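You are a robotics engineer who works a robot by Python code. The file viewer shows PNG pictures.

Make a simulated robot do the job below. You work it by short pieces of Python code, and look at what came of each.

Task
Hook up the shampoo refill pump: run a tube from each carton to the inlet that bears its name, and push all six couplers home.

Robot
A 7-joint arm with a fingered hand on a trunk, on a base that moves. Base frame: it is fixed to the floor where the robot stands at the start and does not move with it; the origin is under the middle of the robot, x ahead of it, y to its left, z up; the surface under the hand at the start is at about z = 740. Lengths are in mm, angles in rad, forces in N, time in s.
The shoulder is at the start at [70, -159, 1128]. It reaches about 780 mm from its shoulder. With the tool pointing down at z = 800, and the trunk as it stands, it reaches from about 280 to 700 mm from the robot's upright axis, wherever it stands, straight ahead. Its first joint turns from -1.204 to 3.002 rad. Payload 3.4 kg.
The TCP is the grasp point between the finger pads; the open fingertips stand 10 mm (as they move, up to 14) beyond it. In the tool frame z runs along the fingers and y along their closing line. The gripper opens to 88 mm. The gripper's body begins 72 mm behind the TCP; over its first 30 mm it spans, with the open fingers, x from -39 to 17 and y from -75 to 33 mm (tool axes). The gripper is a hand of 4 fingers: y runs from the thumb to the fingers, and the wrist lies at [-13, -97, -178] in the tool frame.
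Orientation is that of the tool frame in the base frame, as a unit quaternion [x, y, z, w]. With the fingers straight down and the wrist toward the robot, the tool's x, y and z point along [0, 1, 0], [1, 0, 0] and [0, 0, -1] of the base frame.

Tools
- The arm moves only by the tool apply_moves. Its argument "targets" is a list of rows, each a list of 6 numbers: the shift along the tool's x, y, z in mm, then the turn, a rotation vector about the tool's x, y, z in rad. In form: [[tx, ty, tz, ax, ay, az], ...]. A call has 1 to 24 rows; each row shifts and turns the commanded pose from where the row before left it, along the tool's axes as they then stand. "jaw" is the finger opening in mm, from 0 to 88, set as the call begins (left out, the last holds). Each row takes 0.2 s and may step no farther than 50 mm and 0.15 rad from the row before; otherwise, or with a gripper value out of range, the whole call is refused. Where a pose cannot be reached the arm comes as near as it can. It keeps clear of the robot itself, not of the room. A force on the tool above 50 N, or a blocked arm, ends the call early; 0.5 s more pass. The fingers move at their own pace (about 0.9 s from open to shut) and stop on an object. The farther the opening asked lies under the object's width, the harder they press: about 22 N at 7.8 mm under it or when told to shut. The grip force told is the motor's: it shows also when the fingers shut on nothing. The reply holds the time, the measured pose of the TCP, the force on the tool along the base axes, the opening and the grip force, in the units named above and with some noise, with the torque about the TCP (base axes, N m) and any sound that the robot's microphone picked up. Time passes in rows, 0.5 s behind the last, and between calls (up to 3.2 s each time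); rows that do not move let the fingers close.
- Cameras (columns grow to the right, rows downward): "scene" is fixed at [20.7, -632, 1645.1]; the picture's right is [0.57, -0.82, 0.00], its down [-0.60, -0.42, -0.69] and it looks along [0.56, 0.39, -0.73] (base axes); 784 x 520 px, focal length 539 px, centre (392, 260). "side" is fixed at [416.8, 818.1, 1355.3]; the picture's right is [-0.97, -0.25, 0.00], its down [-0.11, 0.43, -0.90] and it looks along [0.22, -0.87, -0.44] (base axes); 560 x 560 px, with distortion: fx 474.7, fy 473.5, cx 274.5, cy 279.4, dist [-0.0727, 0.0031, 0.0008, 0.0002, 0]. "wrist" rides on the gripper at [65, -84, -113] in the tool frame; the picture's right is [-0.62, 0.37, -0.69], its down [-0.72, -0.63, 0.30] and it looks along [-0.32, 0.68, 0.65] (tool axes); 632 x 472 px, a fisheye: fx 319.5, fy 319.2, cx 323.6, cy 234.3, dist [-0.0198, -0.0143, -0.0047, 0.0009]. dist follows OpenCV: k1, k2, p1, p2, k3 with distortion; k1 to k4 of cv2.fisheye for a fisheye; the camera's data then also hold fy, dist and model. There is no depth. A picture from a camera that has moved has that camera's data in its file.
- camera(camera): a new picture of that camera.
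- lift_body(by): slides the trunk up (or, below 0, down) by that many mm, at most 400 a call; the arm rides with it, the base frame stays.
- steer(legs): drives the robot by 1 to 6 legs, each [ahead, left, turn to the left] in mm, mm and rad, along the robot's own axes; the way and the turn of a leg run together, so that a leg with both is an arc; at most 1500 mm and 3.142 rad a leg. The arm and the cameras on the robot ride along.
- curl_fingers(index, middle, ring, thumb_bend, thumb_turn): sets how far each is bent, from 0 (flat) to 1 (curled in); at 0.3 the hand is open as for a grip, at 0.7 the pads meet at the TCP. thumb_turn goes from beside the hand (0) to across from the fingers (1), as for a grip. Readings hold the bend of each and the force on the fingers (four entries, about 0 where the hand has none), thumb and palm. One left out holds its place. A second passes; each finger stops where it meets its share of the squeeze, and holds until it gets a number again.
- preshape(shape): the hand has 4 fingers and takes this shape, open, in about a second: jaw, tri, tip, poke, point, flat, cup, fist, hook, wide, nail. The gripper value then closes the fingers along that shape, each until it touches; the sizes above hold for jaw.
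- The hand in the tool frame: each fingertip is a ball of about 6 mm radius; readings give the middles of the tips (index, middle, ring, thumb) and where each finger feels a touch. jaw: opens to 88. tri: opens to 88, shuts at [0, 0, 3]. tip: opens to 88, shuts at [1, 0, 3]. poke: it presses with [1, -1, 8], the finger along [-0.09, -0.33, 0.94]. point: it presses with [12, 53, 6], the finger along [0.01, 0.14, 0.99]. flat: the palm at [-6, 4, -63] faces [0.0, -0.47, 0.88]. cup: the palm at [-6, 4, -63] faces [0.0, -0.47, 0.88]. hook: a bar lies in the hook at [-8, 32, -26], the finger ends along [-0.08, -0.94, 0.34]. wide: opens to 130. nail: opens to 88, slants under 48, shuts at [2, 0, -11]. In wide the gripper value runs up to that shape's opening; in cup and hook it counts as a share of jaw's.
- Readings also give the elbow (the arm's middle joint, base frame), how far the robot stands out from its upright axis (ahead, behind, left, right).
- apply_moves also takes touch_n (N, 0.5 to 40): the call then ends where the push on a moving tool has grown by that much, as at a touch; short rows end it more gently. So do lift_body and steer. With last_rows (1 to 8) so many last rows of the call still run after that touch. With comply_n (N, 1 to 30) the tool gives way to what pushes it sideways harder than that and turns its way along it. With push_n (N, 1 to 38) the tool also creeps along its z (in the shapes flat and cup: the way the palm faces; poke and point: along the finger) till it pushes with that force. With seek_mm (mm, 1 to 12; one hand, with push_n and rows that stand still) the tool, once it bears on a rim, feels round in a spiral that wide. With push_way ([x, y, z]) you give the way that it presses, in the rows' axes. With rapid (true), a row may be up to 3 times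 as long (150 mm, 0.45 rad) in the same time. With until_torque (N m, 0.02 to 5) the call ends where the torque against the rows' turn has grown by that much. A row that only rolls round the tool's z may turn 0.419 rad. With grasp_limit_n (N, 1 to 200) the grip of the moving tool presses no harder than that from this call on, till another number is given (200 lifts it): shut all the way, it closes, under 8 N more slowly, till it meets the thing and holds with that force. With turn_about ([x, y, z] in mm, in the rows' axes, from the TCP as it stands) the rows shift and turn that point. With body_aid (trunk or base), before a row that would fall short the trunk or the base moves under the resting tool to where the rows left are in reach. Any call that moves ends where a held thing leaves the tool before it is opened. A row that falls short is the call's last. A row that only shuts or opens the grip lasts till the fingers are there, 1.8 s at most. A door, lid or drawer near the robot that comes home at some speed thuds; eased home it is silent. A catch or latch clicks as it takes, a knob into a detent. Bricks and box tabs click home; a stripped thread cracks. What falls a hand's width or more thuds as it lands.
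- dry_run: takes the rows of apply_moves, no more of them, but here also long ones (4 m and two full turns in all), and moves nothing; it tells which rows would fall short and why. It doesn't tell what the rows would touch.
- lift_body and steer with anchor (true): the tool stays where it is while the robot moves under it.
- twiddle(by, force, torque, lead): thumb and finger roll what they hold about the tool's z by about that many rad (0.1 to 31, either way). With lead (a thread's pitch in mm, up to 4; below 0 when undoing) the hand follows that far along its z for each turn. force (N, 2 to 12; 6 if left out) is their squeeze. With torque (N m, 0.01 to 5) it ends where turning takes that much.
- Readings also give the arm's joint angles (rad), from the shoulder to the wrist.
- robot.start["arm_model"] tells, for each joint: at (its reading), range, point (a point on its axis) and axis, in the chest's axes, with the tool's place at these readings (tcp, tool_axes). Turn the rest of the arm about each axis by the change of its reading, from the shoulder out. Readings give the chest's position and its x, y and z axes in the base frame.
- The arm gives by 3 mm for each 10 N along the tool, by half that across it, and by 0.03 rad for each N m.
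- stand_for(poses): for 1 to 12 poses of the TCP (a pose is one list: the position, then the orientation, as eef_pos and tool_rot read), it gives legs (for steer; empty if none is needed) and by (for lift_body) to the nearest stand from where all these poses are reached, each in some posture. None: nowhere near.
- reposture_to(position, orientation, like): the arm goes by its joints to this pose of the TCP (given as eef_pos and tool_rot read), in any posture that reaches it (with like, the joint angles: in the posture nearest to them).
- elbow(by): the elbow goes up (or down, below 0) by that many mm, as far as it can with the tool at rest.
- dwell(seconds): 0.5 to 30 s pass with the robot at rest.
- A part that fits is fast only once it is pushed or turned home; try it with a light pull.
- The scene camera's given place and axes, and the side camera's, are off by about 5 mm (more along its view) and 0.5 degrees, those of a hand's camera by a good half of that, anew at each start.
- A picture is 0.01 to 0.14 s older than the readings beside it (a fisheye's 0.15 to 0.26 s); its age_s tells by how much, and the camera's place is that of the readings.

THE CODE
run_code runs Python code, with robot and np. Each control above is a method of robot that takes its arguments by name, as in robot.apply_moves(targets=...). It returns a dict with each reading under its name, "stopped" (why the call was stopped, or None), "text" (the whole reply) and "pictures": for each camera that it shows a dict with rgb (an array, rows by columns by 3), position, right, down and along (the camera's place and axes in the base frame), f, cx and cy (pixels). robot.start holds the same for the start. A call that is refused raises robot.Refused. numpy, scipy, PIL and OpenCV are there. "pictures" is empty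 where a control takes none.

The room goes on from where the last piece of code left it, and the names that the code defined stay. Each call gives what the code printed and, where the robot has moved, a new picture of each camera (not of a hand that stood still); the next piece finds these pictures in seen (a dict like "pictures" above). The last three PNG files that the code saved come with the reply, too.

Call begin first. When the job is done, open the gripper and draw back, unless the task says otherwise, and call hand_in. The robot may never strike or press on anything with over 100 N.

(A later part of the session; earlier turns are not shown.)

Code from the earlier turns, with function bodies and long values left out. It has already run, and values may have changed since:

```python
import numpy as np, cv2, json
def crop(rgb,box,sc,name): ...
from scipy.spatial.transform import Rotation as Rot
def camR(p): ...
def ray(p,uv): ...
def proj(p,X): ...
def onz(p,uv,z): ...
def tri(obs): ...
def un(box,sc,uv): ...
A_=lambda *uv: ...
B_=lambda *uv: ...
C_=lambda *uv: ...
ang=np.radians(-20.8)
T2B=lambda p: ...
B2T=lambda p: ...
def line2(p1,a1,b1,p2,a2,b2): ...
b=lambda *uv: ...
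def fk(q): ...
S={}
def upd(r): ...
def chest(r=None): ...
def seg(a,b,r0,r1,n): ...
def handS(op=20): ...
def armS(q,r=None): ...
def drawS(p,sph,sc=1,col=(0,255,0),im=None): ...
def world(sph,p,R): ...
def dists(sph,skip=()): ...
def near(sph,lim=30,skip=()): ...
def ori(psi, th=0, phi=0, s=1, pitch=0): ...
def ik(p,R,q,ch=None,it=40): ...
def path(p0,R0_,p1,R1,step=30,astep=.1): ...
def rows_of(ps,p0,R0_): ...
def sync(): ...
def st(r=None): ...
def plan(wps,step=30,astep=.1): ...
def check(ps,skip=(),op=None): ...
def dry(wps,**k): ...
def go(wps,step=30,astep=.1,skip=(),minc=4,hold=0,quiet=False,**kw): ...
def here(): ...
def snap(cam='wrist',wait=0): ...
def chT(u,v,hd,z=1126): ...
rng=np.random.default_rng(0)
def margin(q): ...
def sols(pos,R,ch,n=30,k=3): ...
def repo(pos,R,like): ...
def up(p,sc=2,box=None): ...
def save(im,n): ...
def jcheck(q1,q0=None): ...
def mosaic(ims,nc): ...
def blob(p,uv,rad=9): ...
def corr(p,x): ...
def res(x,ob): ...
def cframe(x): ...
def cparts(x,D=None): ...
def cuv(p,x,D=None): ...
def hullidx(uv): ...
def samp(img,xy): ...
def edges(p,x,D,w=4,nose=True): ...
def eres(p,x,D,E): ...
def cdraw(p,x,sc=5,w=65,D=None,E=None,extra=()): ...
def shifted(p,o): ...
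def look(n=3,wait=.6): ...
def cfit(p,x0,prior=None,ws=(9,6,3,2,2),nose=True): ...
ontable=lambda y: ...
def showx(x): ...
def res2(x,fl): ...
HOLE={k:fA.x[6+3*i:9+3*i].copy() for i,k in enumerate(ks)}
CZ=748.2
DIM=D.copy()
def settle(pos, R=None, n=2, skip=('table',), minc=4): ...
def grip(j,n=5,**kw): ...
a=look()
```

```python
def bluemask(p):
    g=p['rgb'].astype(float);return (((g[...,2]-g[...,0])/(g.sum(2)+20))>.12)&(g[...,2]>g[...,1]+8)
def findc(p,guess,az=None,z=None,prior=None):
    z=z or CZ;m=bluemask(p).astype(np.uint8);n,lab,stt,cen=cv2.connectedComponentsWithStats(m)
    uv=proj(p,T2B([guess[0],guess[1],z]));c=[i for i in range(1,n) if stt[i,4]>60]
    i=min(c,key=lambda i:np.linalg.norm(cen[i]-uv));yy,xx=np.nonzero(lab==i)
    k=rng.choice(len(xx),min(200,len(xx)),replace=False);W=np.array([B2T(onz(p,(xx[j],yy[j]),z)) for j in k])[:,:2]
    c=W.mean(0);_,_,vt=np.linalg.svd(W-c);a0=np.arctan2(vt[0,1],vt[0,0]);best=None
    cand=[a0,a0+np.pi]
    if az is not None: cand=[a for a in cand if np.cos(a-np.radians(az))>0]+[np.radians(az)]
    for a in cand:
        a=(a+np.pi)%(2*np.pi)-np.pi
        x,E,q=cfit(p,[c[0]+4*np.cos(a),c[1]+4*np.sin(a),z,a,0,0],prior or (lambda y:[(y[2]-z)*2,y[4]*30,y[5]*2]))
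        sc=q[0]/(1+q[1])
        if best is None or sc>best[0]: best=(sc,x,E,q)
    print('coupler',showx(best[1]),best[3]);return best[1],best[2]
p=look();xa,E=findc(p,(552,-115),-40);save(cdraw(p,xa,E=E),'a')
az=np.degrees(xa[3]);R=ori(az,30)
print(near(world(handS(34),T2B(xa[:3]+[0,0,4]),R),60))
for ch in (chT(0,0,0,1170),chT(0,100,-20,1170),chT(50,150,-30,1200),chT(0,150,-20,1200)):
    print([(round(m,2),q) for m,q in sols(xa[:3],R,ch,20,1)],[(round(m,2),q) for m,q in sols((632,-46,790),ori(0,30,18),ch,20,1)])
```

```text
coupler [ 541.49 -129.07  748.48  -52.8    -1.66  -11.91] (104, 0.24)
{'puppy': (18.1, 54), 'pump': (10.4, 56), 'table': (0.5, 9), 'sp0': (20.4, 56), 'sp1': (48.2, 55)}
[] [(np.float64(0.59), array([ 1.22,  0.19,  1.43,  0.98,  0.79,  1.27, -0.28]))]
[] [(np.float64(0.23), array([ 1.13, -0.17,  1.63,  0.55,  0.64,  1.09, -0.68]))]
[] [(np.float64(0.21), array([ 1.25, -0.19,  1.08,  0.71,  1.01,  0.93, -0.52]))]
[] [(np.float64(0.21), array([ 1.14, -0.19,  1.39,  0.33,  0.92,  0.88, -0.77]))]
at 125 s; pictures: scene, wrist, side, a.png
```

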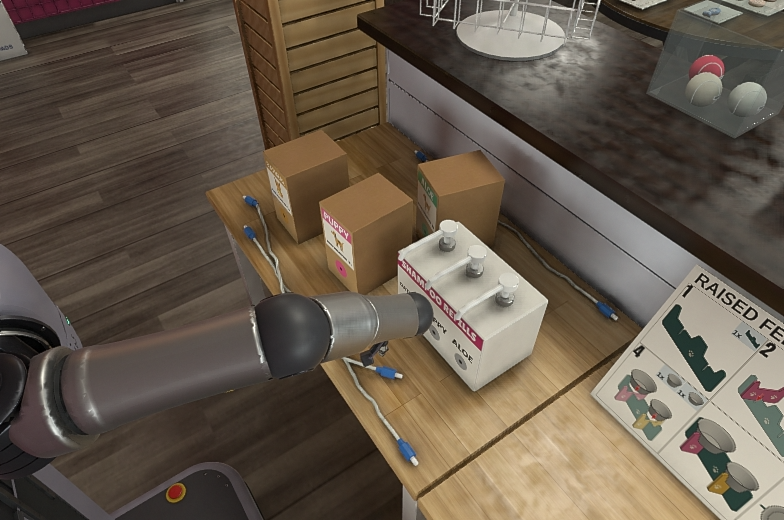

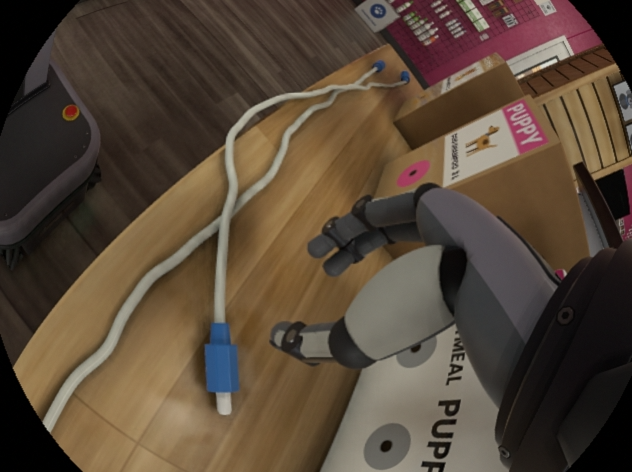

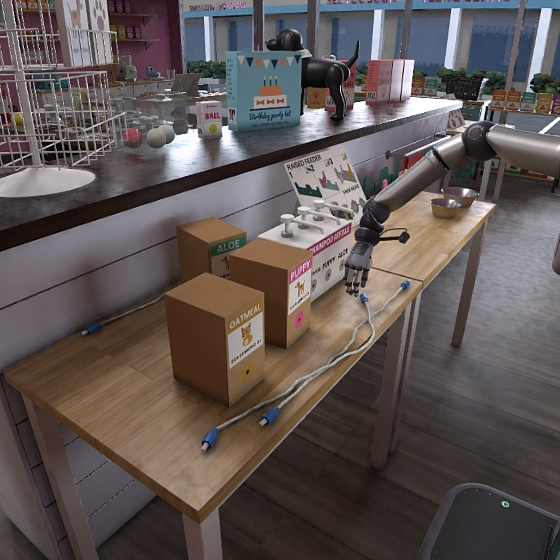

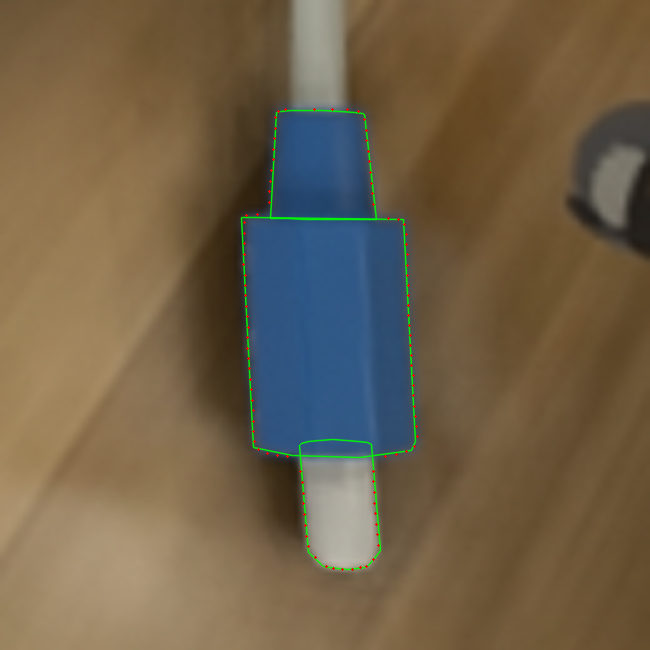

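```python
go([((530,-100,820),ori(-60,0,0,-1))])
for i in range(2):
    p=look(wait=3);xa,E=findc(p,xa[:2],np.degrees(xa[3]))
def bestq(pos,R,ch,q0=(1.3,.5,1.2,1.4,.6,1.2,-.3)):
    q,e=ik(T2B(pos),R,q0,ch,80)
    return (round(float(margin(q).min()),2) if e<3e-3 else -1),q
R=ori(np.degrees(xa[3]),30)
for u in (80,140):
  for v in (0,100):
    for z in (1130,1200):
        ch=chT(u,v,0,z);print(u,v,z,bestq(xa[:3],R,ch),bestq((632,-46,790),ori(0,30,18),ch),bestq((483,-270,750),ori(-90,30),ch))
```

```text
T [528.31 -99.9  820.5 ] err [-1.69  0.1   0.5 ] aerr [-0.29  0.22  0.13] F [-0.13 -1.33 -0.8 ] op 38.8 g 0.0 q [ 1.96  0.51  0.46  1.75  0.53  0.22 -1.49] 
coupler [ 542.82 -129.47  748.2   -52.7    -0.48   24.44] (43, 0.13)
coupler [ 542.81 -129.46  748.2   -52.7    -0.54   24.41] (45, 0.13)
80 0 1130 (0.0, array([1.12, 0.28, 1.46, 1.23, 1.06, 2.  , 0.55])) (0.51, array([ 1.31,  0.42,  1.37,  1.56,  0.8 ,  1.49, -0.02])) (0.05, array([1.1 , 0.69, 1.54, 1.3 , 1.36, 1.96, 0.86]))
80 0 1200 (0.15, array([0.98, 0.16, 1.46, 0.93, 0.94, 1.85, 0.46])) (0.64, array([1.18, 0.35, 1.32, 1.37, 0.71, 1.36, 0.  ])) (0.14, array([0.93, 0.55, 1.63, 1.03, 1.19, 1.87, 0.74]))
80 100 1130 (0.08, array([1.13, 0.56, 1.45, 1.38, 1.  , 1.93, 0.45])) (0.64, array([ 1.35,  0.71,  1.32,  1.69,  0.77,  1.37, -0.11])) (0.1, array([1.08, 0.85, 1.57, 1.22, 1.25, 1.91, 0.6 ]))
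80 100 1200 (0.24, array([1.02, 0.44, 1.42, 1.12, 0.94, 1.77, 0.4 ])) (0.77, array([ 1.22,  0.62,  1.28,  1.51,  0.68,  1.24, -0.06])) (0.25, array([0.96, 0.68, 1.56, 0.92, 1.2 , 1.75, 0.52]))
140 0 1130 (0.02, array([1.16, 0.38, 1.33, 1.52, 1.21, 1.99, 0.8 ])) (0.4, array([1.28, 0.5 , 1.35, 1.81, 0.75, 1.61, 0.13])) (0.08, array([1.06, 0.85, 1.5 , 1.61, 1.4 , 1.92, 1.02]))
140 0 1200 (0.06, array([0.92, 0.31, 1.47, 1.28, 0.94, 1.94, 0.66])) (0.53, array([1.16, 0.44, 1.28, 1.64, 0.64, 1.48, 0.15])) (0.14, array([0.84, 0.73, 1.63, 1.37, 1.21, 1.86, 0.92]))
140 100 1130 (0.02, array([1.08, 0.69, 1.44, 1.67, 1.01, 1.98, 0.62])) (0.55, array([1.33, 0.82, 1.28, 1.95, 0.7 , 1.46, 0.02])) (0.12, array([1.02, 1.04, 1.56, 1.53, 1.27, 1.89, 0.75]))
140 100 1200 (0.17, array([0.97, 0.58, 1.41, 1.43, 0.92, 1.84, 0.58])) (0.67, array([1.2 , 0.73, 1.23, 1.77, 0.59, 1.33, 0.08])) (0.26, array([0.9 , 0.89, 1.54, 1.29, 1.21, 1.74, 0.7 ]))
at 134 s; pictures: scene, wrist, side
```

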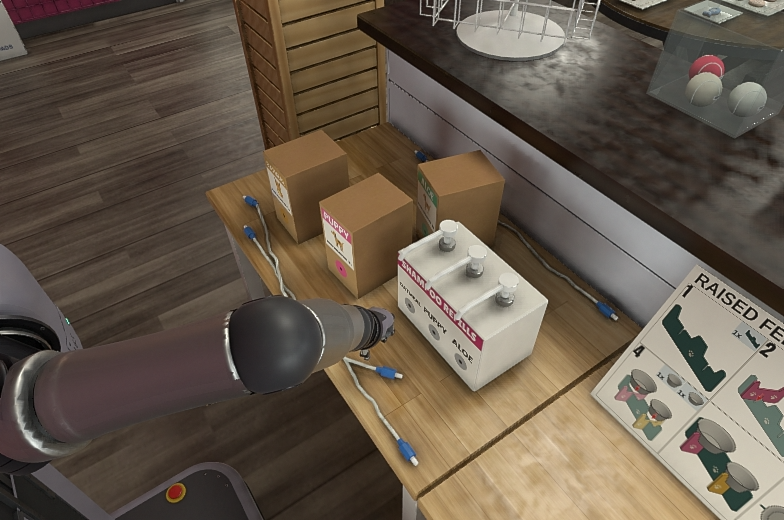

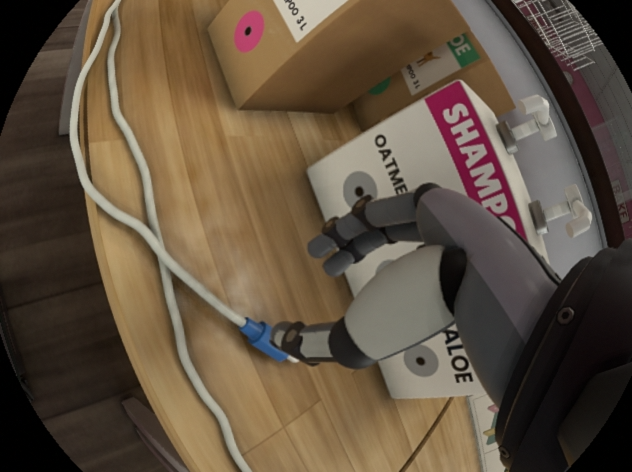

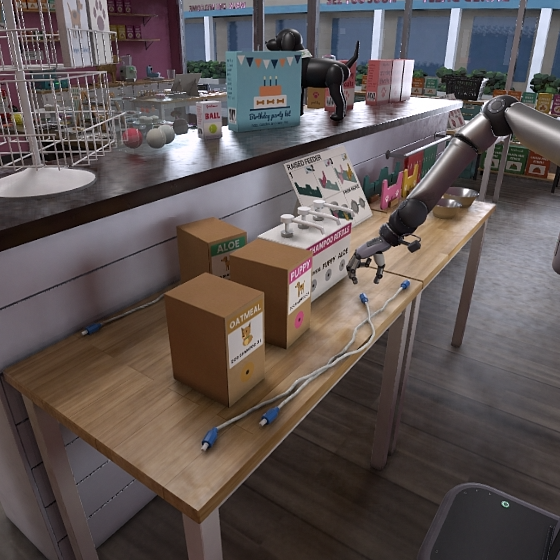

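```python
def base():
    x,y,h=S['r']['robot x, y, heading'];b=B2T((x,y,0));return np.array([b[0],b[1],np.degrees(h-ang)])
def stand(u,v,hd=0,anchor=True):
    b=base();a=np.radians(b[2]);d=np.array([u,v])-b[:2]
    leg=[float(d[0]*np.cos(a)+d[1]*np.sin(a)),float(-d[0]*np.sin(a)+d[1]*np.cos(a)),float(np.radians(hd-b[2]))]
    legs=[leg] if abs(leg[2])<.03 else [[leg[0],leg[1],0.],[0.,0.,leg[2]]]
    r=upd(robot.steer(legs=legs,anchor=anchor));sync();st();print('base',base(),r['chest position'][2],r['stands out'])
def trunk(z,anchor=True):
    r=upd(robot.lift_body(by=float(z-S['r']['chest position'][2]),anchor=anchor));sync();st();print('chest z',r['chest position'][2])
go([((520,-100,830),ori(60,15))])
stand(90,170);trunk(1205)
R=ori(-52.7,30)
dry([((520,-125,810),ori(0,30)),((535,-120,785),R),((542,-129,755),None)])
```

```text
T [518.42 -99.49 830.5 ] err [-1.58  0.51  0.5 ] aerr [0.26 0.2  0.34] F [-0.52  0.23  0.  ] op 38.8 g 0.0 q [ 1.78  0.63  0.78  1.93  0.65  0.99 -0.76] 
T [517.86 -99.7  829.4 ] err [0. 0. 0.] aerr [0. 0. 0.] F [ 0.42 -0.27 -0.6 ] op 38.8 g 0.0 q [ 2.05  1.41  0.46  2.18  0.39  0.8  -1.16] 
base [ 86.14 174.24  -0.17] 1157.5 [474.0, 252.0, 260.0, 505.0]
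T [ 515.59 -100.78  829.3 ] err [0. 0. 0.] aerr [0. 0. 0.] F [-0.43 -0.27  0.2 ] op 38.8 g 0.0 q [ 1.84  1.26  0.48  2.07  0.19  0.74 -0.88] 
chest z 1204.7
({'sp0': (-8.1, 56), 'puppy': (15.1, 54), 'pump': (10.0, 56), 'table': (3.1, 9)}, 0.001, array([1.16, 0.58, 1.15, 1.21, 1.08, 1.61, 0.4 ]))
every row is in reach
fingertips at the last pose, as now bent (base frame): [[440.0, -327.0, 756.0], [437.0, -316.0, 748.0], [457.0, -270.0, 785.0], [489.0, -306.0, 753.0]]
at 142 s; pictures: scene, wrist, side
```

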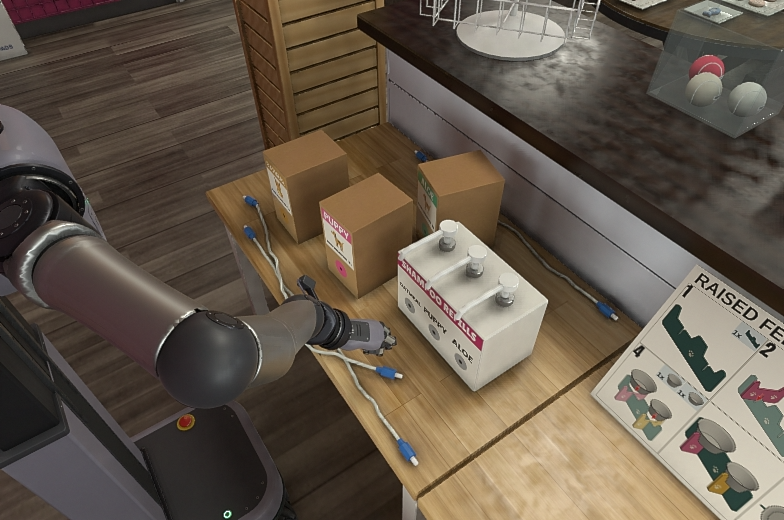

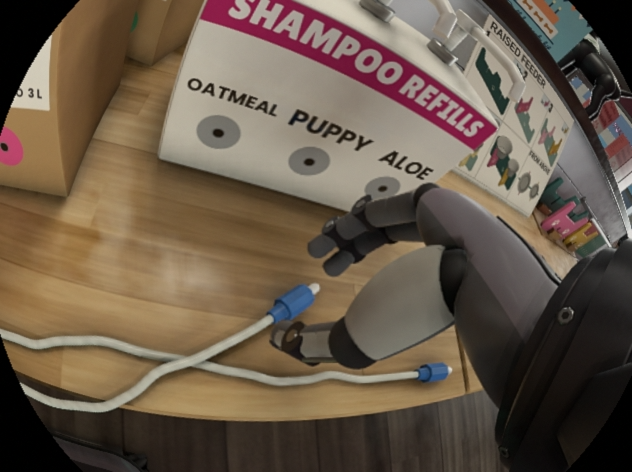

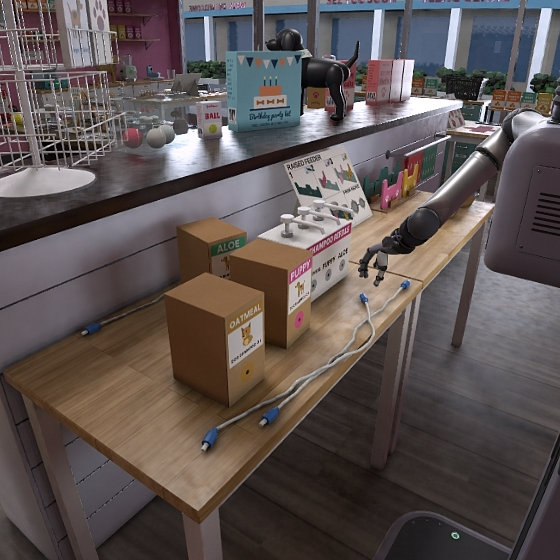

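```python
for v in (-46,-125.7,-205.5):
  print('inlet',v)
  for th in (20,25,30,35,40):
    o=[]
    for ph in (-10,0,5,10,15,20,25,30):
        R=ori(0,th,ph);H=world(handS(12),T2B((633,v,790))-R@[0,0,3],R)[10:]
        H=np.delete(H,range(0,0),0);d=dists(H,('table',));k=min(d,key=lambda k:d[k][0]);o.append('%5.0f %-5s'%(d[k][0],k))
    print(th,' '.join(o))
```

```text
inlet -46
20   -35 puppy   -11 puppy     3 puppy     8 pump      8 pump      4 sp0      -9 sp0     -17 sp0  
25   -36 puppy   -12 puppy     2 puppy    11 pump     11 pump      5 sp0      -8 sp0     -17 sp0  
30   -37 puppy   -13 puppy     1 puppy    11 pump     11 pump      9 sp0      -3 sp0     -17 sp0  
35   -38 puppy   -14 puppy    -0 puppy    11 pump     11 pump     11 pump     -2 sp0     -14 sp0  
40   -31 puppy   -15 puppy    -2 puppy    11 pump     11 pump     11 pump      5 sp0      -2 sp0  
inlet -125.7
20   -24 pump     -9 sp0     -18 sp0     -21 sp0      -7 sp0       4 sp1      -8 sp1     -17 sp1  
25   -12 pump    -10 sp0     -19 sp0     -21 sp0      -7 sp0       5 sp1      -7 sp1     -16 sp1  
30     0 pump    -11 sp0     -19 sp0     -21 sp0      -7 sp0       8 sp0      -2 sp1     -17 sp1  
35    11 pump     -9 sp0     -14 sp0     -11 sp0      -4 sp0       9 sp0      -1 sp1     -14 sp1  
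40    11 pump      1 sp0      -2 sp0      -1 sp0       5 sp0      11 pump      6 sp1      -2 sp1  
inlet -205.5
20   -24 pump     -9 sp1     -18 sp1     -22 sp1      -7 sp1       5 sp2      -8 sp2     -17 sp2  
25   -12 pump    -10 sp1     -19 sp1     -21 sp1      -7 sp1       5 sp2      -7 sp2     -16 sp2  
30     0 pump    -11 sp1     -19 sp1     -21 sp1      -7 sp1       8 sp1      -2 sp2     -16 sp2  
35    11 pump     -9 sp1     -14 sp1     -11 sp1      -4 sp1       9 sp1      -1 sp2     -13 sp2  
40    11 pump      1 sp1      -2 sp1      -1 sp1       5 sp1      11 pump      6 sp2      -2 sp2
at 142 s; pictures: none, as the robot has not moved
```

```python
def gpose(x,th,s=1,phi=0,back=1.5,upz=None):
    az=np.degrees(x[3]);R=ori(az,th,phi,s);n=np.array([np.cos(x[3]),np.sin(x[3]),0])
    mid=np.array([x[0],x[1],0])-n*back;mid[2]=upz or (747.6+7.3*np.sin(np.radians(th)))
    return mid-B2T(R@[0,0,3]),R
g,R=gpose(xa,25);pre=g-B2T(R[:,2])*22
go([((500,-120,800),ori(10,25)),((505,-110,775),R),(pre,None)],jaw=34,step=20,astep=.1)
p=look();xa,E=findc(p,xa[:2],np.degrees(xa[3]));save(cdraw(p,xa,E=E),'a')
```

```text
Traceback (most recent call last):
  File "code31", line 7, in <module>
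    go([((500,-120,800),ori(10,25)),((505,-110,775),R),(pre,None)],jaw=34,step=20,astep=.1)
    ~~^^^^^^^^^^^^^^^^^^^^^^^^^^^^^^^^^^^^^^^^^^^^^^^^^^^^^^^^^^^^^^^^^^^^^^^^^^^^^^^^^^^^^
  File "code6", line 73, in go
    if any(v[0]<minc for v in m.values()): raise Exception('too close %s'%m)
                                           ^^^^^^^^^^^^^^^^^^^^^^^^^^^^^^^^^
Exception: too close {'table': (21.8, 9), 'sp0': (1.7, 56), 'puppy': (18.3, 54), 'pump': (9.2, 56)}
at 142 s; pictures: none, as the robot has not moved
```

```python
g,R=gpose(xa,28);pre=g-B2T(R[:,2])*18
print(g,pre,near(world(handS(34),T2B(pre),R)),near(world(handS(34),T2B(g),R)))
go([((500,-120,800),ori(10,28)),((505,-110,775),R),(pre,None)],jaw=34,step=20,astep=.1)
p=look();xa,E=findc(p,xa[:2],np.degrees(xa[3]));save(cdraw(p,xa,E=E),'a')
```

```text
[ 541.05 -127.15  753.68] [ 535.93 -120.43  769.57] {'puppy': (16.0, 54), 'pump': (13.0, 56), 'table': (17.8, 9), 'sp0': (3.3, 56)} {'puppy': (18.7, 54), 'pump': (7.8, 56), 'table': (1.9, 9), 'sp0': (19.7, 56)}
Traceback (most recent call last):
  File "code32", line 4, in <module>
    go([((500,-120,800),ori(10,28)),((505,-110,775),R),(pre,None)],jaw=34,step=20,astep=.1)
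    ~~^^^^^^^^^^^^^^^^^^^^^^^^^^^^^^^^^^^^^^^^^^^^^^^^^^^^^^^^^^^^^^^^^^^^^^^^^^^^^^^^^^^^^
  File "code6", line 73, in go
    if any(v[0]<minc for v in m.values()): raise Exception('too close %s'%m)
                                           ^^^^^^^^^^^^^^^^^^^^^^^^^^^^^^^^^
Exception: too close {'table': (17.8, 9), 'sp0': (3.3, 56), 'puppy': (16.0, 54), 'pump': (13.0, 56)}
at 142 s; pictures: none, as the robot has not moved
```

```python
n=np.array([np.cos(xa[3]),np.sin(xa[3]),0]);pre=g-n*16+[0,0,13]
go([((500,-120,800),ori(10,28)),((505,-105,772),R),(pre,None)],jaw=34,step=20,astep=.1)
p=look();xa,E=findc(p,xa[:2],np.degrees(xa[3]));save(cdraw(p,xa,E=E),'a')
```

```text
T [ 534.52 -113.16  766.9 ] err [3.17 1.26 0.22] aerr [ 0.14  0.16 -0.09] F [ 0.3   1.18 -1.3 ] op 34.3 g 0.1 q [1.18 0.62 1.19 1.31 1.1  1.66 0.42] 
coupler [ 539.86 -128.99  748.3   -52.18   -0.55    9.38] (106, 0.39)
at 148 s; pictures: scene, wrist, side, a.png
```

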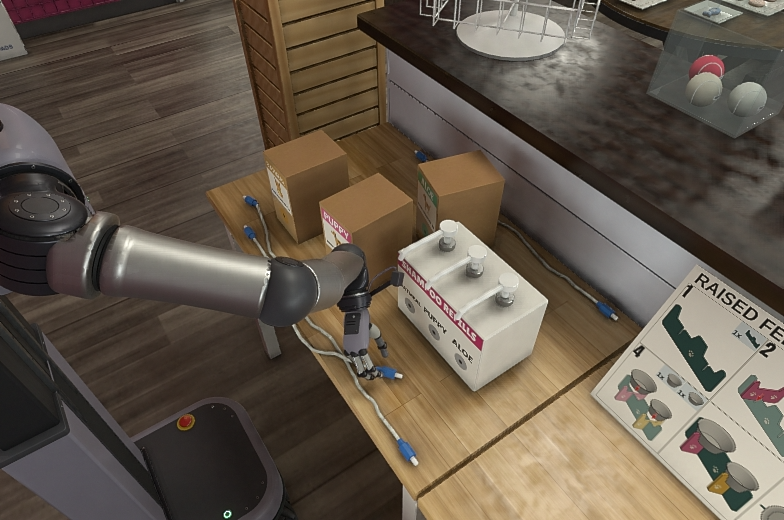

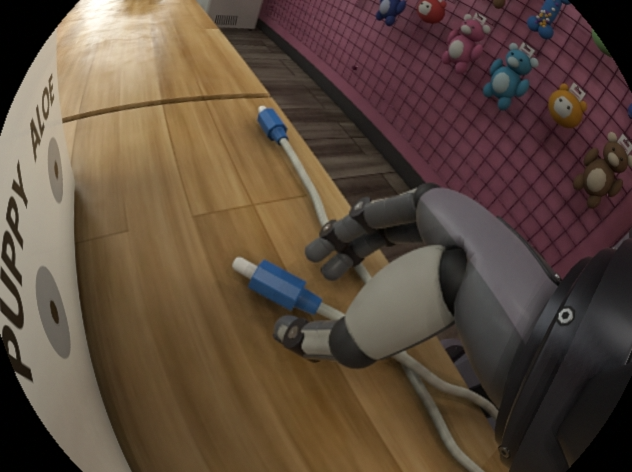

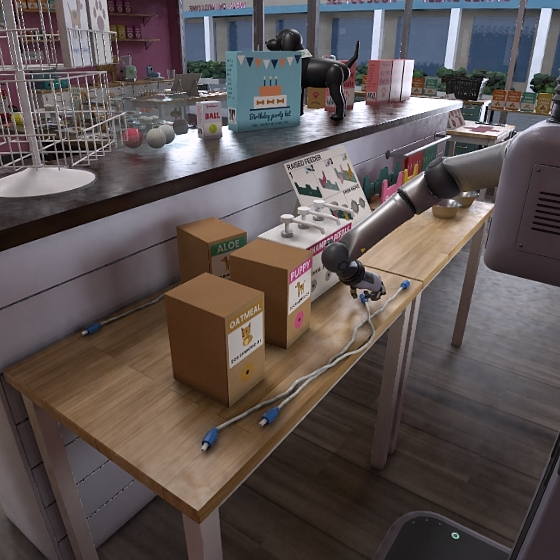

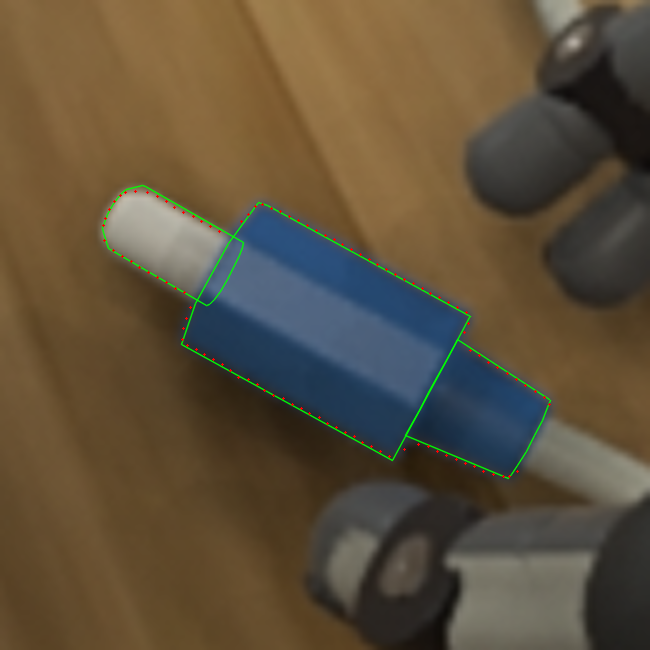

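```python
def cfit2(p,x0,prior=None,ws=(6,3,2,2)):
    out=[]
    for ro in (0,15,30):
        x=np.array(x0,float);x[5]+=np.radians(ro);x,E,q=cfit(p,x,prior,ws)
        x[5]=(x[5]+np.pi/8)%(np.pi/4)-np.pi/8;E=edges(p,x,DIM,2);out.append((q[1]-q[0]*.002,x,E,q))
    out.sort(key=lambda a:a[0]);return out[0][1:]
x_,E,q=cfit2(p,xa,lambda y:[(y[2]-CZ)*2,y[4]*30]);print(showx(x_),q);xa=x_
def goto_meas(pos,R=None,**k):
    # move so that the measured pose ends at pos, carrying over the present offset
    ms=[]
    for _ in range(3): upd(robot.dwell(seconds=.5));ms.append(B2T(S['p']))
    return go([(np.array(pos)+here()-np.mean(ms,0),R)],**k)
g,R=gpose(xa,28)
goto_meas(g+[0,0,8],R,step=8,skip=('table',),minc=2)
goto_meas(g,R,step=4,skip=('table',),minc=2,hold=3)
grip(0,8)
def inhand(p,x):
    c,n,_,_=cframe(x);return p['tR'].T@(T2B(c)-p['tp']),p['tR'].T@T2B(n)
def fromhand(p,c,n,ro=0):
    c=B2T(p['tR']@c+p['tp']);n=B2T(p['tR']@n);return np.r_[c,np.arctan2(n[1],n[0]),np.arcsin(n[2]),ro]
p=look();x1,E,q=cfit2(p,xa);print(showx(x1),q,inhand(p,x1));a1=cdraw(p,x1,E=E);hc,hn=inhand(p,x1)
go([(here()+[-12,5,14],None)],step=8,skip=('table',),minc=2);print(S['r']['fingertips'],S['r']['finger forces'])
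p=look();x2,E,q=cfit2(p,fromhand(p,hc,hn));print(showx(x2),q,inhand(p,x2))
save(np.hstack([a1,cdraw(p,x2,E=E)]),'a')
```

```text
[ 540.12 -128.78  748.46  -53.     -1.94   17.51] (106, 0.23)
T [ 537.58 -126.01  761.9 ] err [2.01 1.56 0.55] aerr [0.15 0.16 0.22] F [0.56 0.21 0.5 ] op 34.3 g 0.0 q [1.17 0.62 1.18 1.27 1.09 1.63 0.39] 
T [ 537.13 -125.65  752.6 ] err [ 0.69  2.27 -0.53] aerr [0.11 0.05 0.24] F [ 0.14 -0.4   0.27] op 34.9 g 0.2 q [1.16 0.6  1.18 1.24 1.09 1.61 0.39] 
T [ 537.   -125.59  752.9 ] err [ 0.56  2.33 -0.23] aerr [0.11 0.05 0.24] F [ 0.15 -0.22  0.52] op 8.3 g 22.0 q [1.16 0.6  1.18 1.24 1.09 1.61 0.39] ['touch: [[8.7, 6.2, 3.8], [-3.5, 7.9, 2.4], -, [-0.8, -11.1, 2.9]]']
  tips [[8.8, 9.1, 2.9], [-3.9, 10.9, 3.1], [-21.5, -4.3, -54.0], [-0.1, -12.8, 1.9]] [9.4, 12.8, 0.1, 0.0, 20.3, 0.0]
[ 541.85 -129.61  749.8   -49.79   -5.05    7.71] (62, 0.24) (array([ 4.15, -1.24,  6.23]), array([ 0.84, -0.05,  0.54]))
T [ 526.8  -121.55  767.5 ] err [2.36 1.37 0.37] aerr [ 0.08 -0.06  0.25] F [-0.44 -0.81  0.2 ] op 8.3 g 21.9 q [1.19 0.65 1.18 1.35 1.1  1.66 0.43] ['touch: [[8.8, 7.7, 4.2], [-8.3, 7.5, 3.4], -, [4.0, -6.8, 2.2]]']
[[8.3, 10.8, 4.2], [-9.1, 7.5, 2.9], [-20.7, -4.7, -54.9], [5.7, -10.1, 2.3]] [10.4, 10.6, 0.0, 0.1, 18.7, 0.1]
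[ 526.65 -127.84  755.59  -56.04  -13.48   20.04] (48, 0.22) (array([ 0.72,  3.7 , 12.9 ]), array([0.75, 0.06, 0.66]))
at 158 s; pictures: scene, wrist, side, a.png
```

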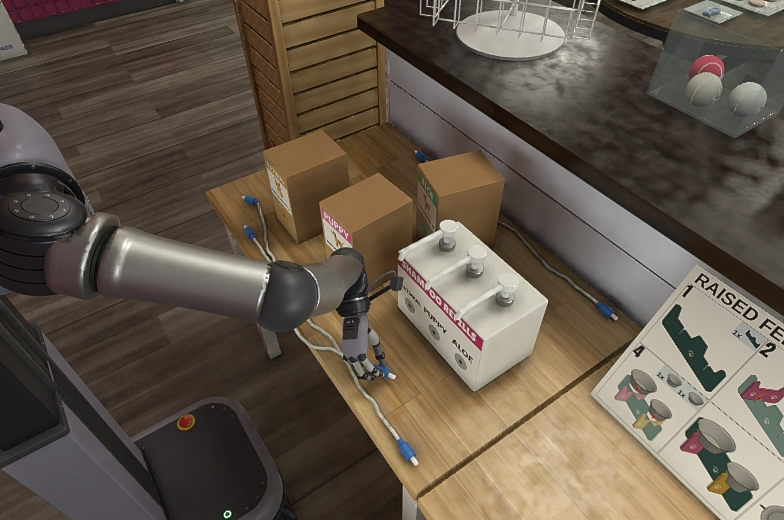

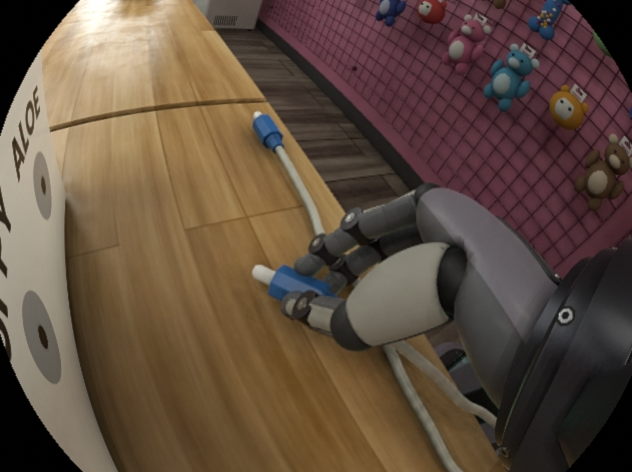

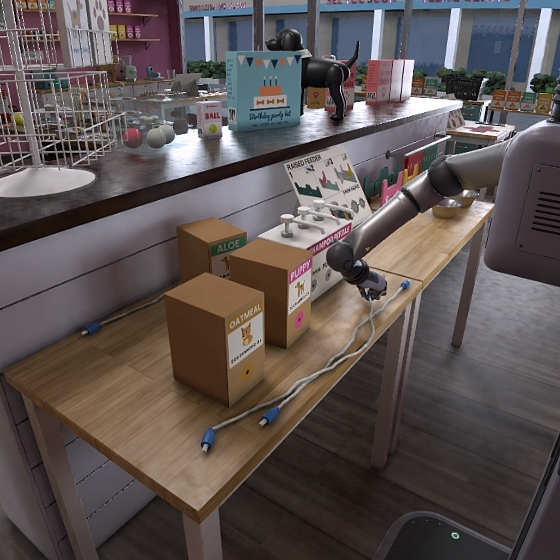

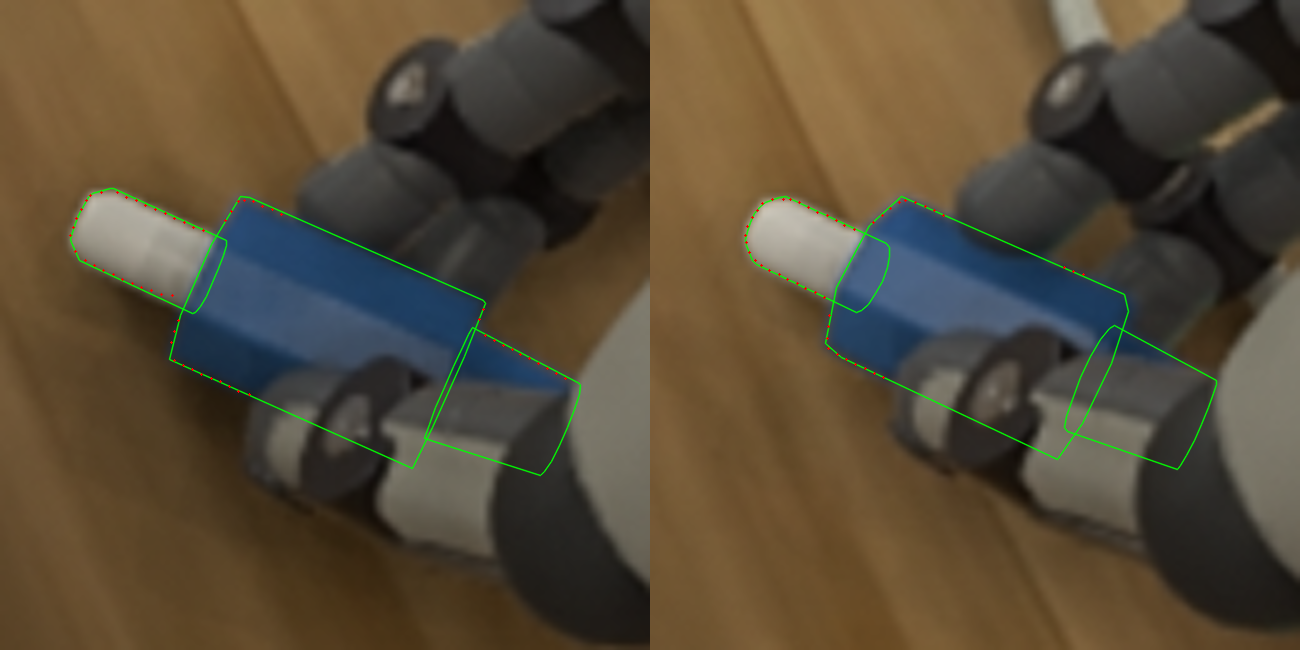

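```python
go([(here()+[10,-4,-9],None)],step=4,skip=('table',),minc=2,hold=1)
grip(34,6)
go([(here()+[-12,14,12],None),((500,-100,780),None)],step=12,skip=('table',),minc=2)
r=upd(robot.preshape(shape='tip'));grip(32,5)
p=look(wait=3);xa,E=findc(p,xa[:2],np.degrees(xa[3]));x_,E,q=cfit2(p,xa,lambda y:[(y[2]-CZ)*2,y[4]*30]);print(showx(x_),q);xa=x_
save(cdraw(p,xa,E=E),'a')
```

```text
T [ 535.63 -125.37  759.2 ] err [1.19 1.56 1.07] aerr [ 0.08 -0.06  0.25] F [-0.46  0.36  1.1 ] op 8.2 g 22.2 q [1.17 0.62 1.17 1.27 1.1  1.62 0.4 ] ['touch: [[5.5, 4.9, 4.7], [-4.1, 9.2, 1.9], -, [-1.1, -8.7, 3.1]]']
T [ 535.69 -125.24  759.  ] err [1.25 1.69 0.87] aerr [0.15 0.16 0.22] F [-0.17  0.35  0.28] op 34.1 g 0.0 q [1.17 0.62 1.17 1.26 1.1  1.62 0.4 ] 
  tips [[7.2, 22.0, 2.7], [-7.1, 22.9, 3.1], [-21.1, -6.4, -46.4], [0.3, -24.2, 1.8]] [0.1, 0.1, 0.1, 0.0, 0.0, 0.0]
T [501.97 -98.14 779.8 ] err [ 1.97  1.86 -0.2 ] aerr [ 0.08 -0.06  0.25] F [-0.18  0.47  0.  ] op 34.1 g 0.1 q [1.21 0.68 1.17 1.51 1.11 1.72 0.55] 
T [502.19 -98.17 779.8 ] err [ 2.19  1.83 -0.2 ] aerr [0.15 0.16 0.22] F [-0.04  0.2  -0.04] op 28.8 g 0.0 q [1.21 0.68 1.17 1.51 1.11 1.72 0.55] 
  tips [[-0.3, 21.7, 3.9], [-8.3, -2.8, -39.6], [-21.1, -6.4, -46.4], [0.3, -21.8, 2.7]] [0.0, 0.0, 0.0, 0.0, 0.0, 0.1]
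coupler [ 529.49 -136.35  748.06  -59.77   -1.31   14.55] (94, 0.19)
[ 529.49 -136.35  748.06  -59.78   -1.31   14.62] (94, 0.19)
at 170 s; pictures: scene, wrist, side, a.png
```

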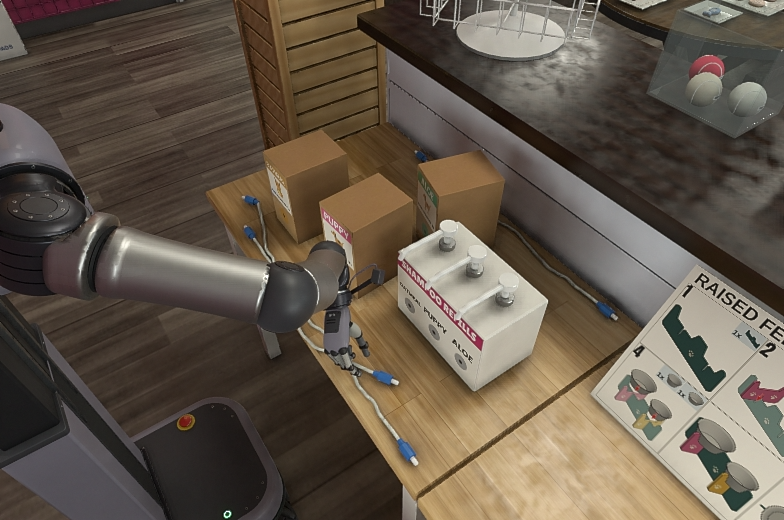

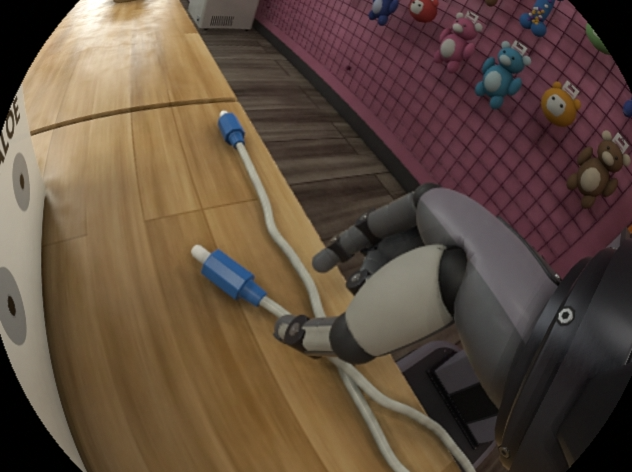

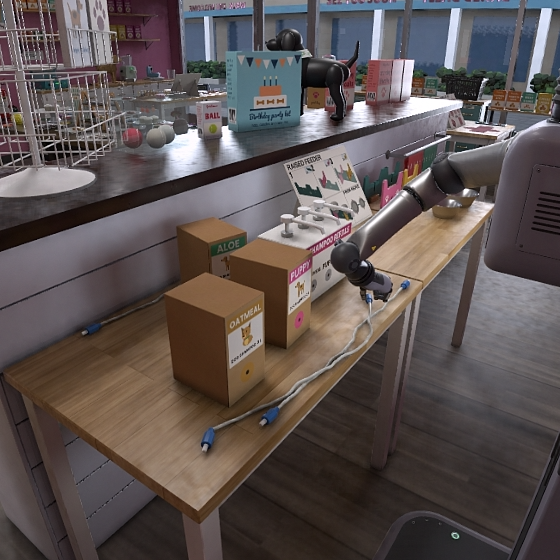

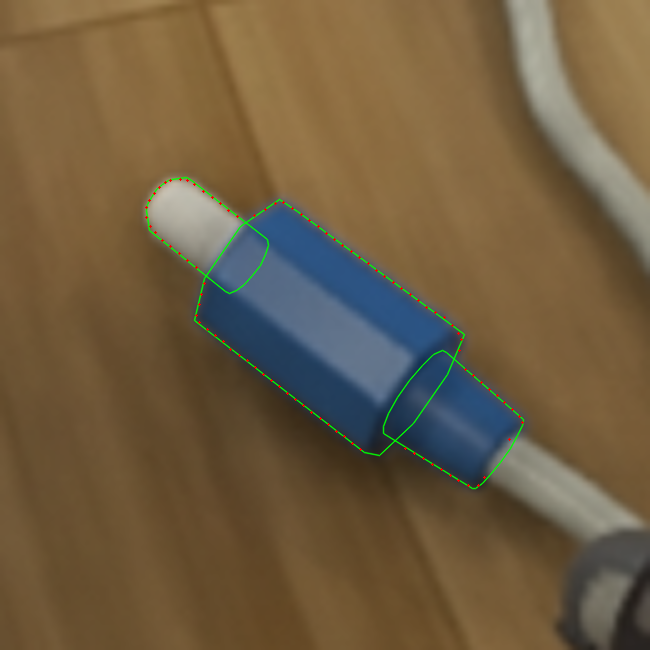

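```python
def handS(op=20):
    sh=S['r']['shape'];op=max(op,10);h=op/2+6;g=(op-20)/2;s=[]
    s+=seg((0 if sh=='tip' else 6.7,h,3),(6 if sh=='tip' else 9,31+g*.5,-30),6,8,5)+seg((6 if sh=='tip' else 9,31+g*.5,-30),(9,20,-66),8,9,4)
    if sh=='tip': s+=seg((-8,-3,-40),(-10,24,-34),6,8,5)+seg((-10,24,-34),(-10,20,-66),8,9,4)
    else: s+=seg((-6.7,h,3),(-10,31+g*.5,-30),6,8,5)+seg((-10,31+g*.5,-30),(-10,20,-66),8,9,4)
    s+=seg((-28,22,-34),(-29,17,-66),8,9,4)+seg((-28,22,-34),(-21,-6,-45) if sh in('tip','tri') else (-23,h,0),8,6,4)
    s+=seg((0,-h,2.4),(2,-32-g*.6,-35),6.5,9,5)+seg((2,-32-g*.6,-35),(3,-27,-72),11,13,4)
    for x in (5,-10,-25): s+=seg((x,14,-70),(x*.7-4,-35,-100),13,17,5)
    s+=seg((-13,-50,-115),(-13,-97,-178),36,36,4)+[[-13,-97,-178,43]]
    s+=[[66,-90,-118,20],[68,-102,-128,20],[40,-75,-115,18]]
    return np.array(s,float)
g,R=gpose(xa,35,back=1.,upz=747.6)
n=np.array([np.cos(xa[3]),np.sin(xa[3]),0])
goto_meas(g-n*10+[0,0,16],R,step=12,skip=('table',),minc=2)
p=look();xa,E,q=cfit2(p,xa,lambda y:[(y[2]-CZ)*2,y[4]*30]);print(showx(xa),q)
g,R=gpose(xa,35,back=1.,upz=747.6)
goto_meas(g+[0,0,6],R,step=6,skip=('table',),minc=2)
goto_meas(g,R,step=3,skip=('table',),minc=2,hold=3)
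grip(0,8)
p=look();x1,E,q=cfit2(p,xa);print(showx(x1),q,inhand(p,x1));a1=cdraw(p,x1,E=E);hc,hn=inhand(p,x1)
go([(here()+[-6,5,16],None)],step=8,skip=('table',),minc=2);print(S['r']['fingertips'],S['r']['finger forces'])
p=look();x2,E,q=cfit2(p,fromhand(p,hc,hn));print(showx(x2),q,inhand(p,x2))
save(np.hstack([a1,cdraw(p,x2,E=E)]),'a')
```

```text
T [ 522.06 -125.7   766.3 ] err [1.17 1.49 0.04] aerr [-0.08 -0.06 -0.06] F [ 0.39 -0.17 -0.2 ] op 28.9 g 0.0 q [1.16 0.59 1.16 1.28 1.11 1.7  0.59] 
[ 531.82 -136.36  748.27  -59.51   -0.96   16.41] (84, 0.19)
T [ 530.46 -134.28  756.4 ] err [1.01 0.83 0.49] aerr [-0.08 -0.06 -0.32] F [ 0.93 -0.18  0.  ] op 28.9 g 0.2 q [1.14 0.56 1.16 1.19 1.1  1.66 0.55] 
T [ 530.23 -133.41  750.  ] err [0.7  1.4  0.39] aerr [-0.11 -0.05 -0.24] F [-0.1   0.86  2.72] op 29.3 g 0.0 q [1.13 0.55 1.16 1.16 1.1  1.65 0.54] ['touch: [[-3.1, 23.3, 9.9], -, -, [-4.3, -24.5, 10.0]]']
T [ 530.44 -133.97  750.  ] err [0.92 0.84 0.39] aerr [-0.11 -0.05 -0.24] F [0.07 0.08 2.95] op 9.2 g 22.1 q [1.13 0.55 1.16 1.16 1.1  1.65 0.54] ['touch: [[0.8, 8.2, 2.7], -, -, [-0.8, -10.2, 4.6]]']
  tips [[1.6, 10.3, 3.2], [-6.2, -3.2, -47.9], [-20.6, -5.5, -53.2], [1.5, -12.9, 1.7]] [21.0, 0.0, 0.0, 0.1, 23.7, 0.0]
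[ 531.72 -134.3   750.56  -59.05   -2.72    6.77] (61, 0.2) (array([ 1.14, -0.25,  0.68]), array([ 0.79, -0.01,  0.61]))
T [ 523.88 -129.08  765.1 ] err [ 0.35  0.73 -0.51] aerr [-0.08 -0.06 -0.32] F [-0.76  0.03  0.3 ] op 10.5 g 9.7 q [1.15 0.6  1.19 1.26 1.08 1.71 0.57] ['touch: [[1.3, 8.1, 3.8], -, -, [1.2, -9.9, 2.8]]']
[[0.1, 11.2, 3.9], [-7.0, -2.8, -50.6], [-22.2, -3.1, -55.3], [1.3, -13.7, 2.8]] [10.4, 0.0, 0.0, 0.0, 10.3, 0.0]
[ 525.13 -129.06  766.4   -60.82   -0.23   10.05] (59, 0.15) (array([ 0.76, -0.4 ,  0.76]), array([0.82, 0.02, 0.58]))
at 183 s; pictures: scene, wrist, side, a.png
```

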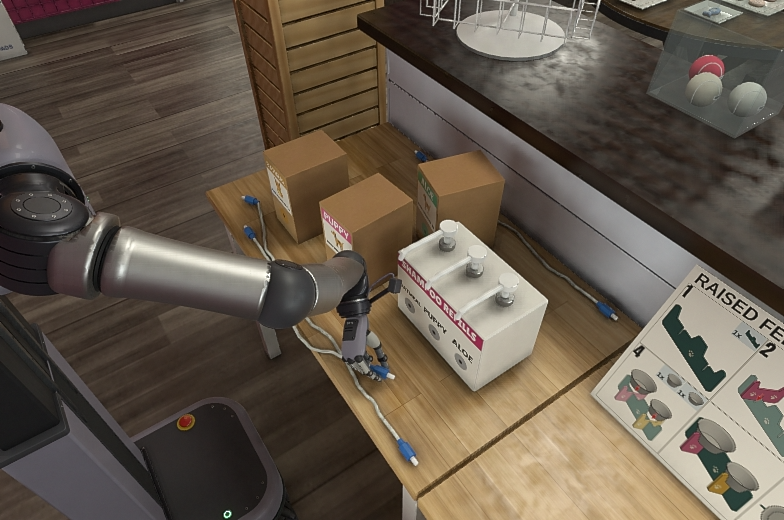

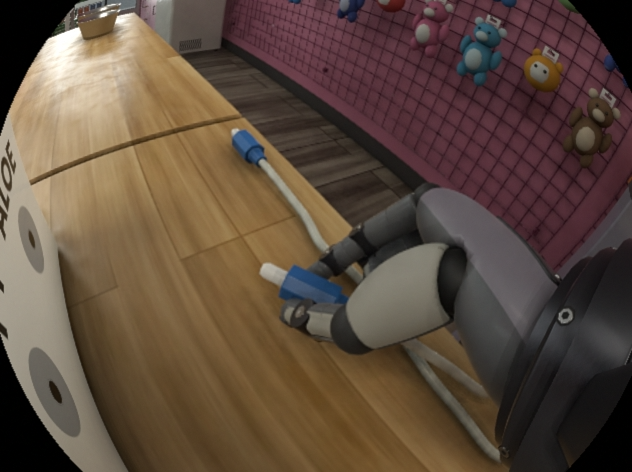

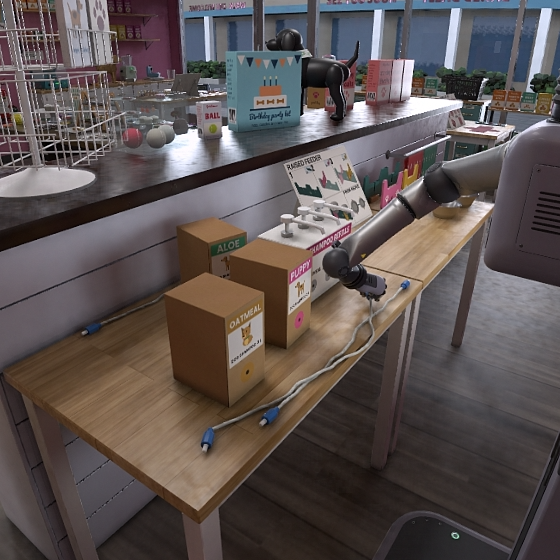

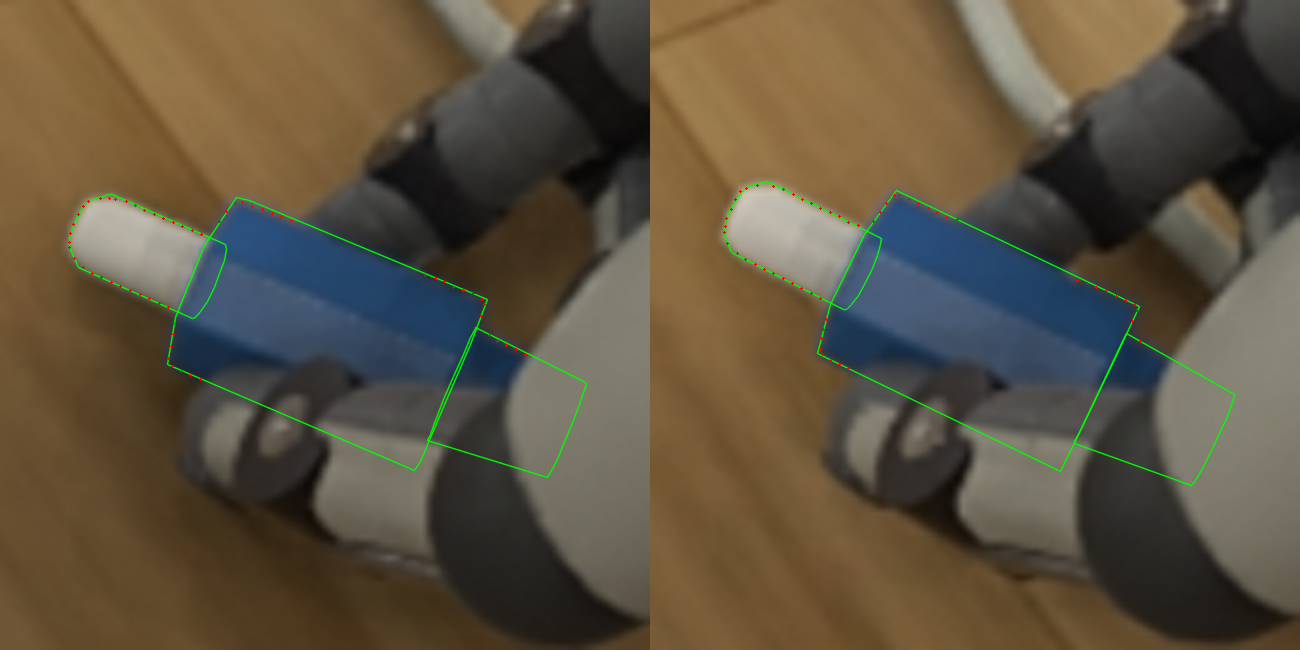

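```python
hc,hn=inhand(p,x2)
NT=13+14.2
def align(tip,az,phi,el=0):
    d=T2B([np.cos(np.radians(az))*np.cos(np.radians(el)),np.sin(np.radians(az))*np.cos(np.radians(el)),np.sin(np.radians(el))])
    R=ori(az,np.degrees(np.arctan2(hn[2],hn[0])),phi);a=R@hn;ax=np.cross(a,d)
    R=Rot.from_rotvec(ax/(np.linalg.norm(ax)+1e-12)*np.arctan2(np.linalg.norm(ax),a@d)).as_matrix()@R
    return np.array(tip)-B2T(R@(hc+hn*NT)),R
def handfit(p=None,upd_=True):
    global hc,hn,hro
    p=p or look()
    x,E,q=cfit2(p,fromhand(p,hc,hn),ws=(9,6,3,2,2));c,n=inhand(p,x)
    if upd_: hc,hn=c,n
    tip=x[:3]+cframe(x)[1]*NT
    print('coupler',showx(x),q,'hand',c,n,'tip',tip);return p,x,E,tip
go([align((560,-120,780),-30,5),align((590,-70,790),0,19),align((620,-46,790),0,19)],step=15,astep=.08)
print(S['r']['fingertips'],S['r']['finger forces'])
p,x,E,tip=handfit();save(cdraw(p,x,E=E,w=90,extra=[HOLE['io']]),'a')
```

```text
T [593.47 -43.92 789.7 ] err [ 1.73  2.54 -0.34] aerr [-0.15  0.01 -0.01] F [ 0.84 -0.53  0.2 ] op 10.7 g 10.4 q [1.36 0.84 0.98 1.75 0.51 1.1  0.2 ] ['touch: [[0.6, 8.1, 3.5], -, -, [1.3, -10.8, 3.4]]']
[[0.1, 11.2, 3.9], [-6.9, -2.0, -48.9], [-22.2, -3.1, -55.3], [1.0, -13.7, 2.5]] [10.5, 0.0, 0.0, 0.0, 10.4, 0.2]
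coupler [594.43 -43.69 787.78  -2.53   5.05 -18.43] (37, 0.27) hand [-0.12  0.44  1.93] [0.87 0.03 0.5 ] tip [621.5  -44.88 790.18]
at 188 s; pictures: scene, wrist, side, a.png
```

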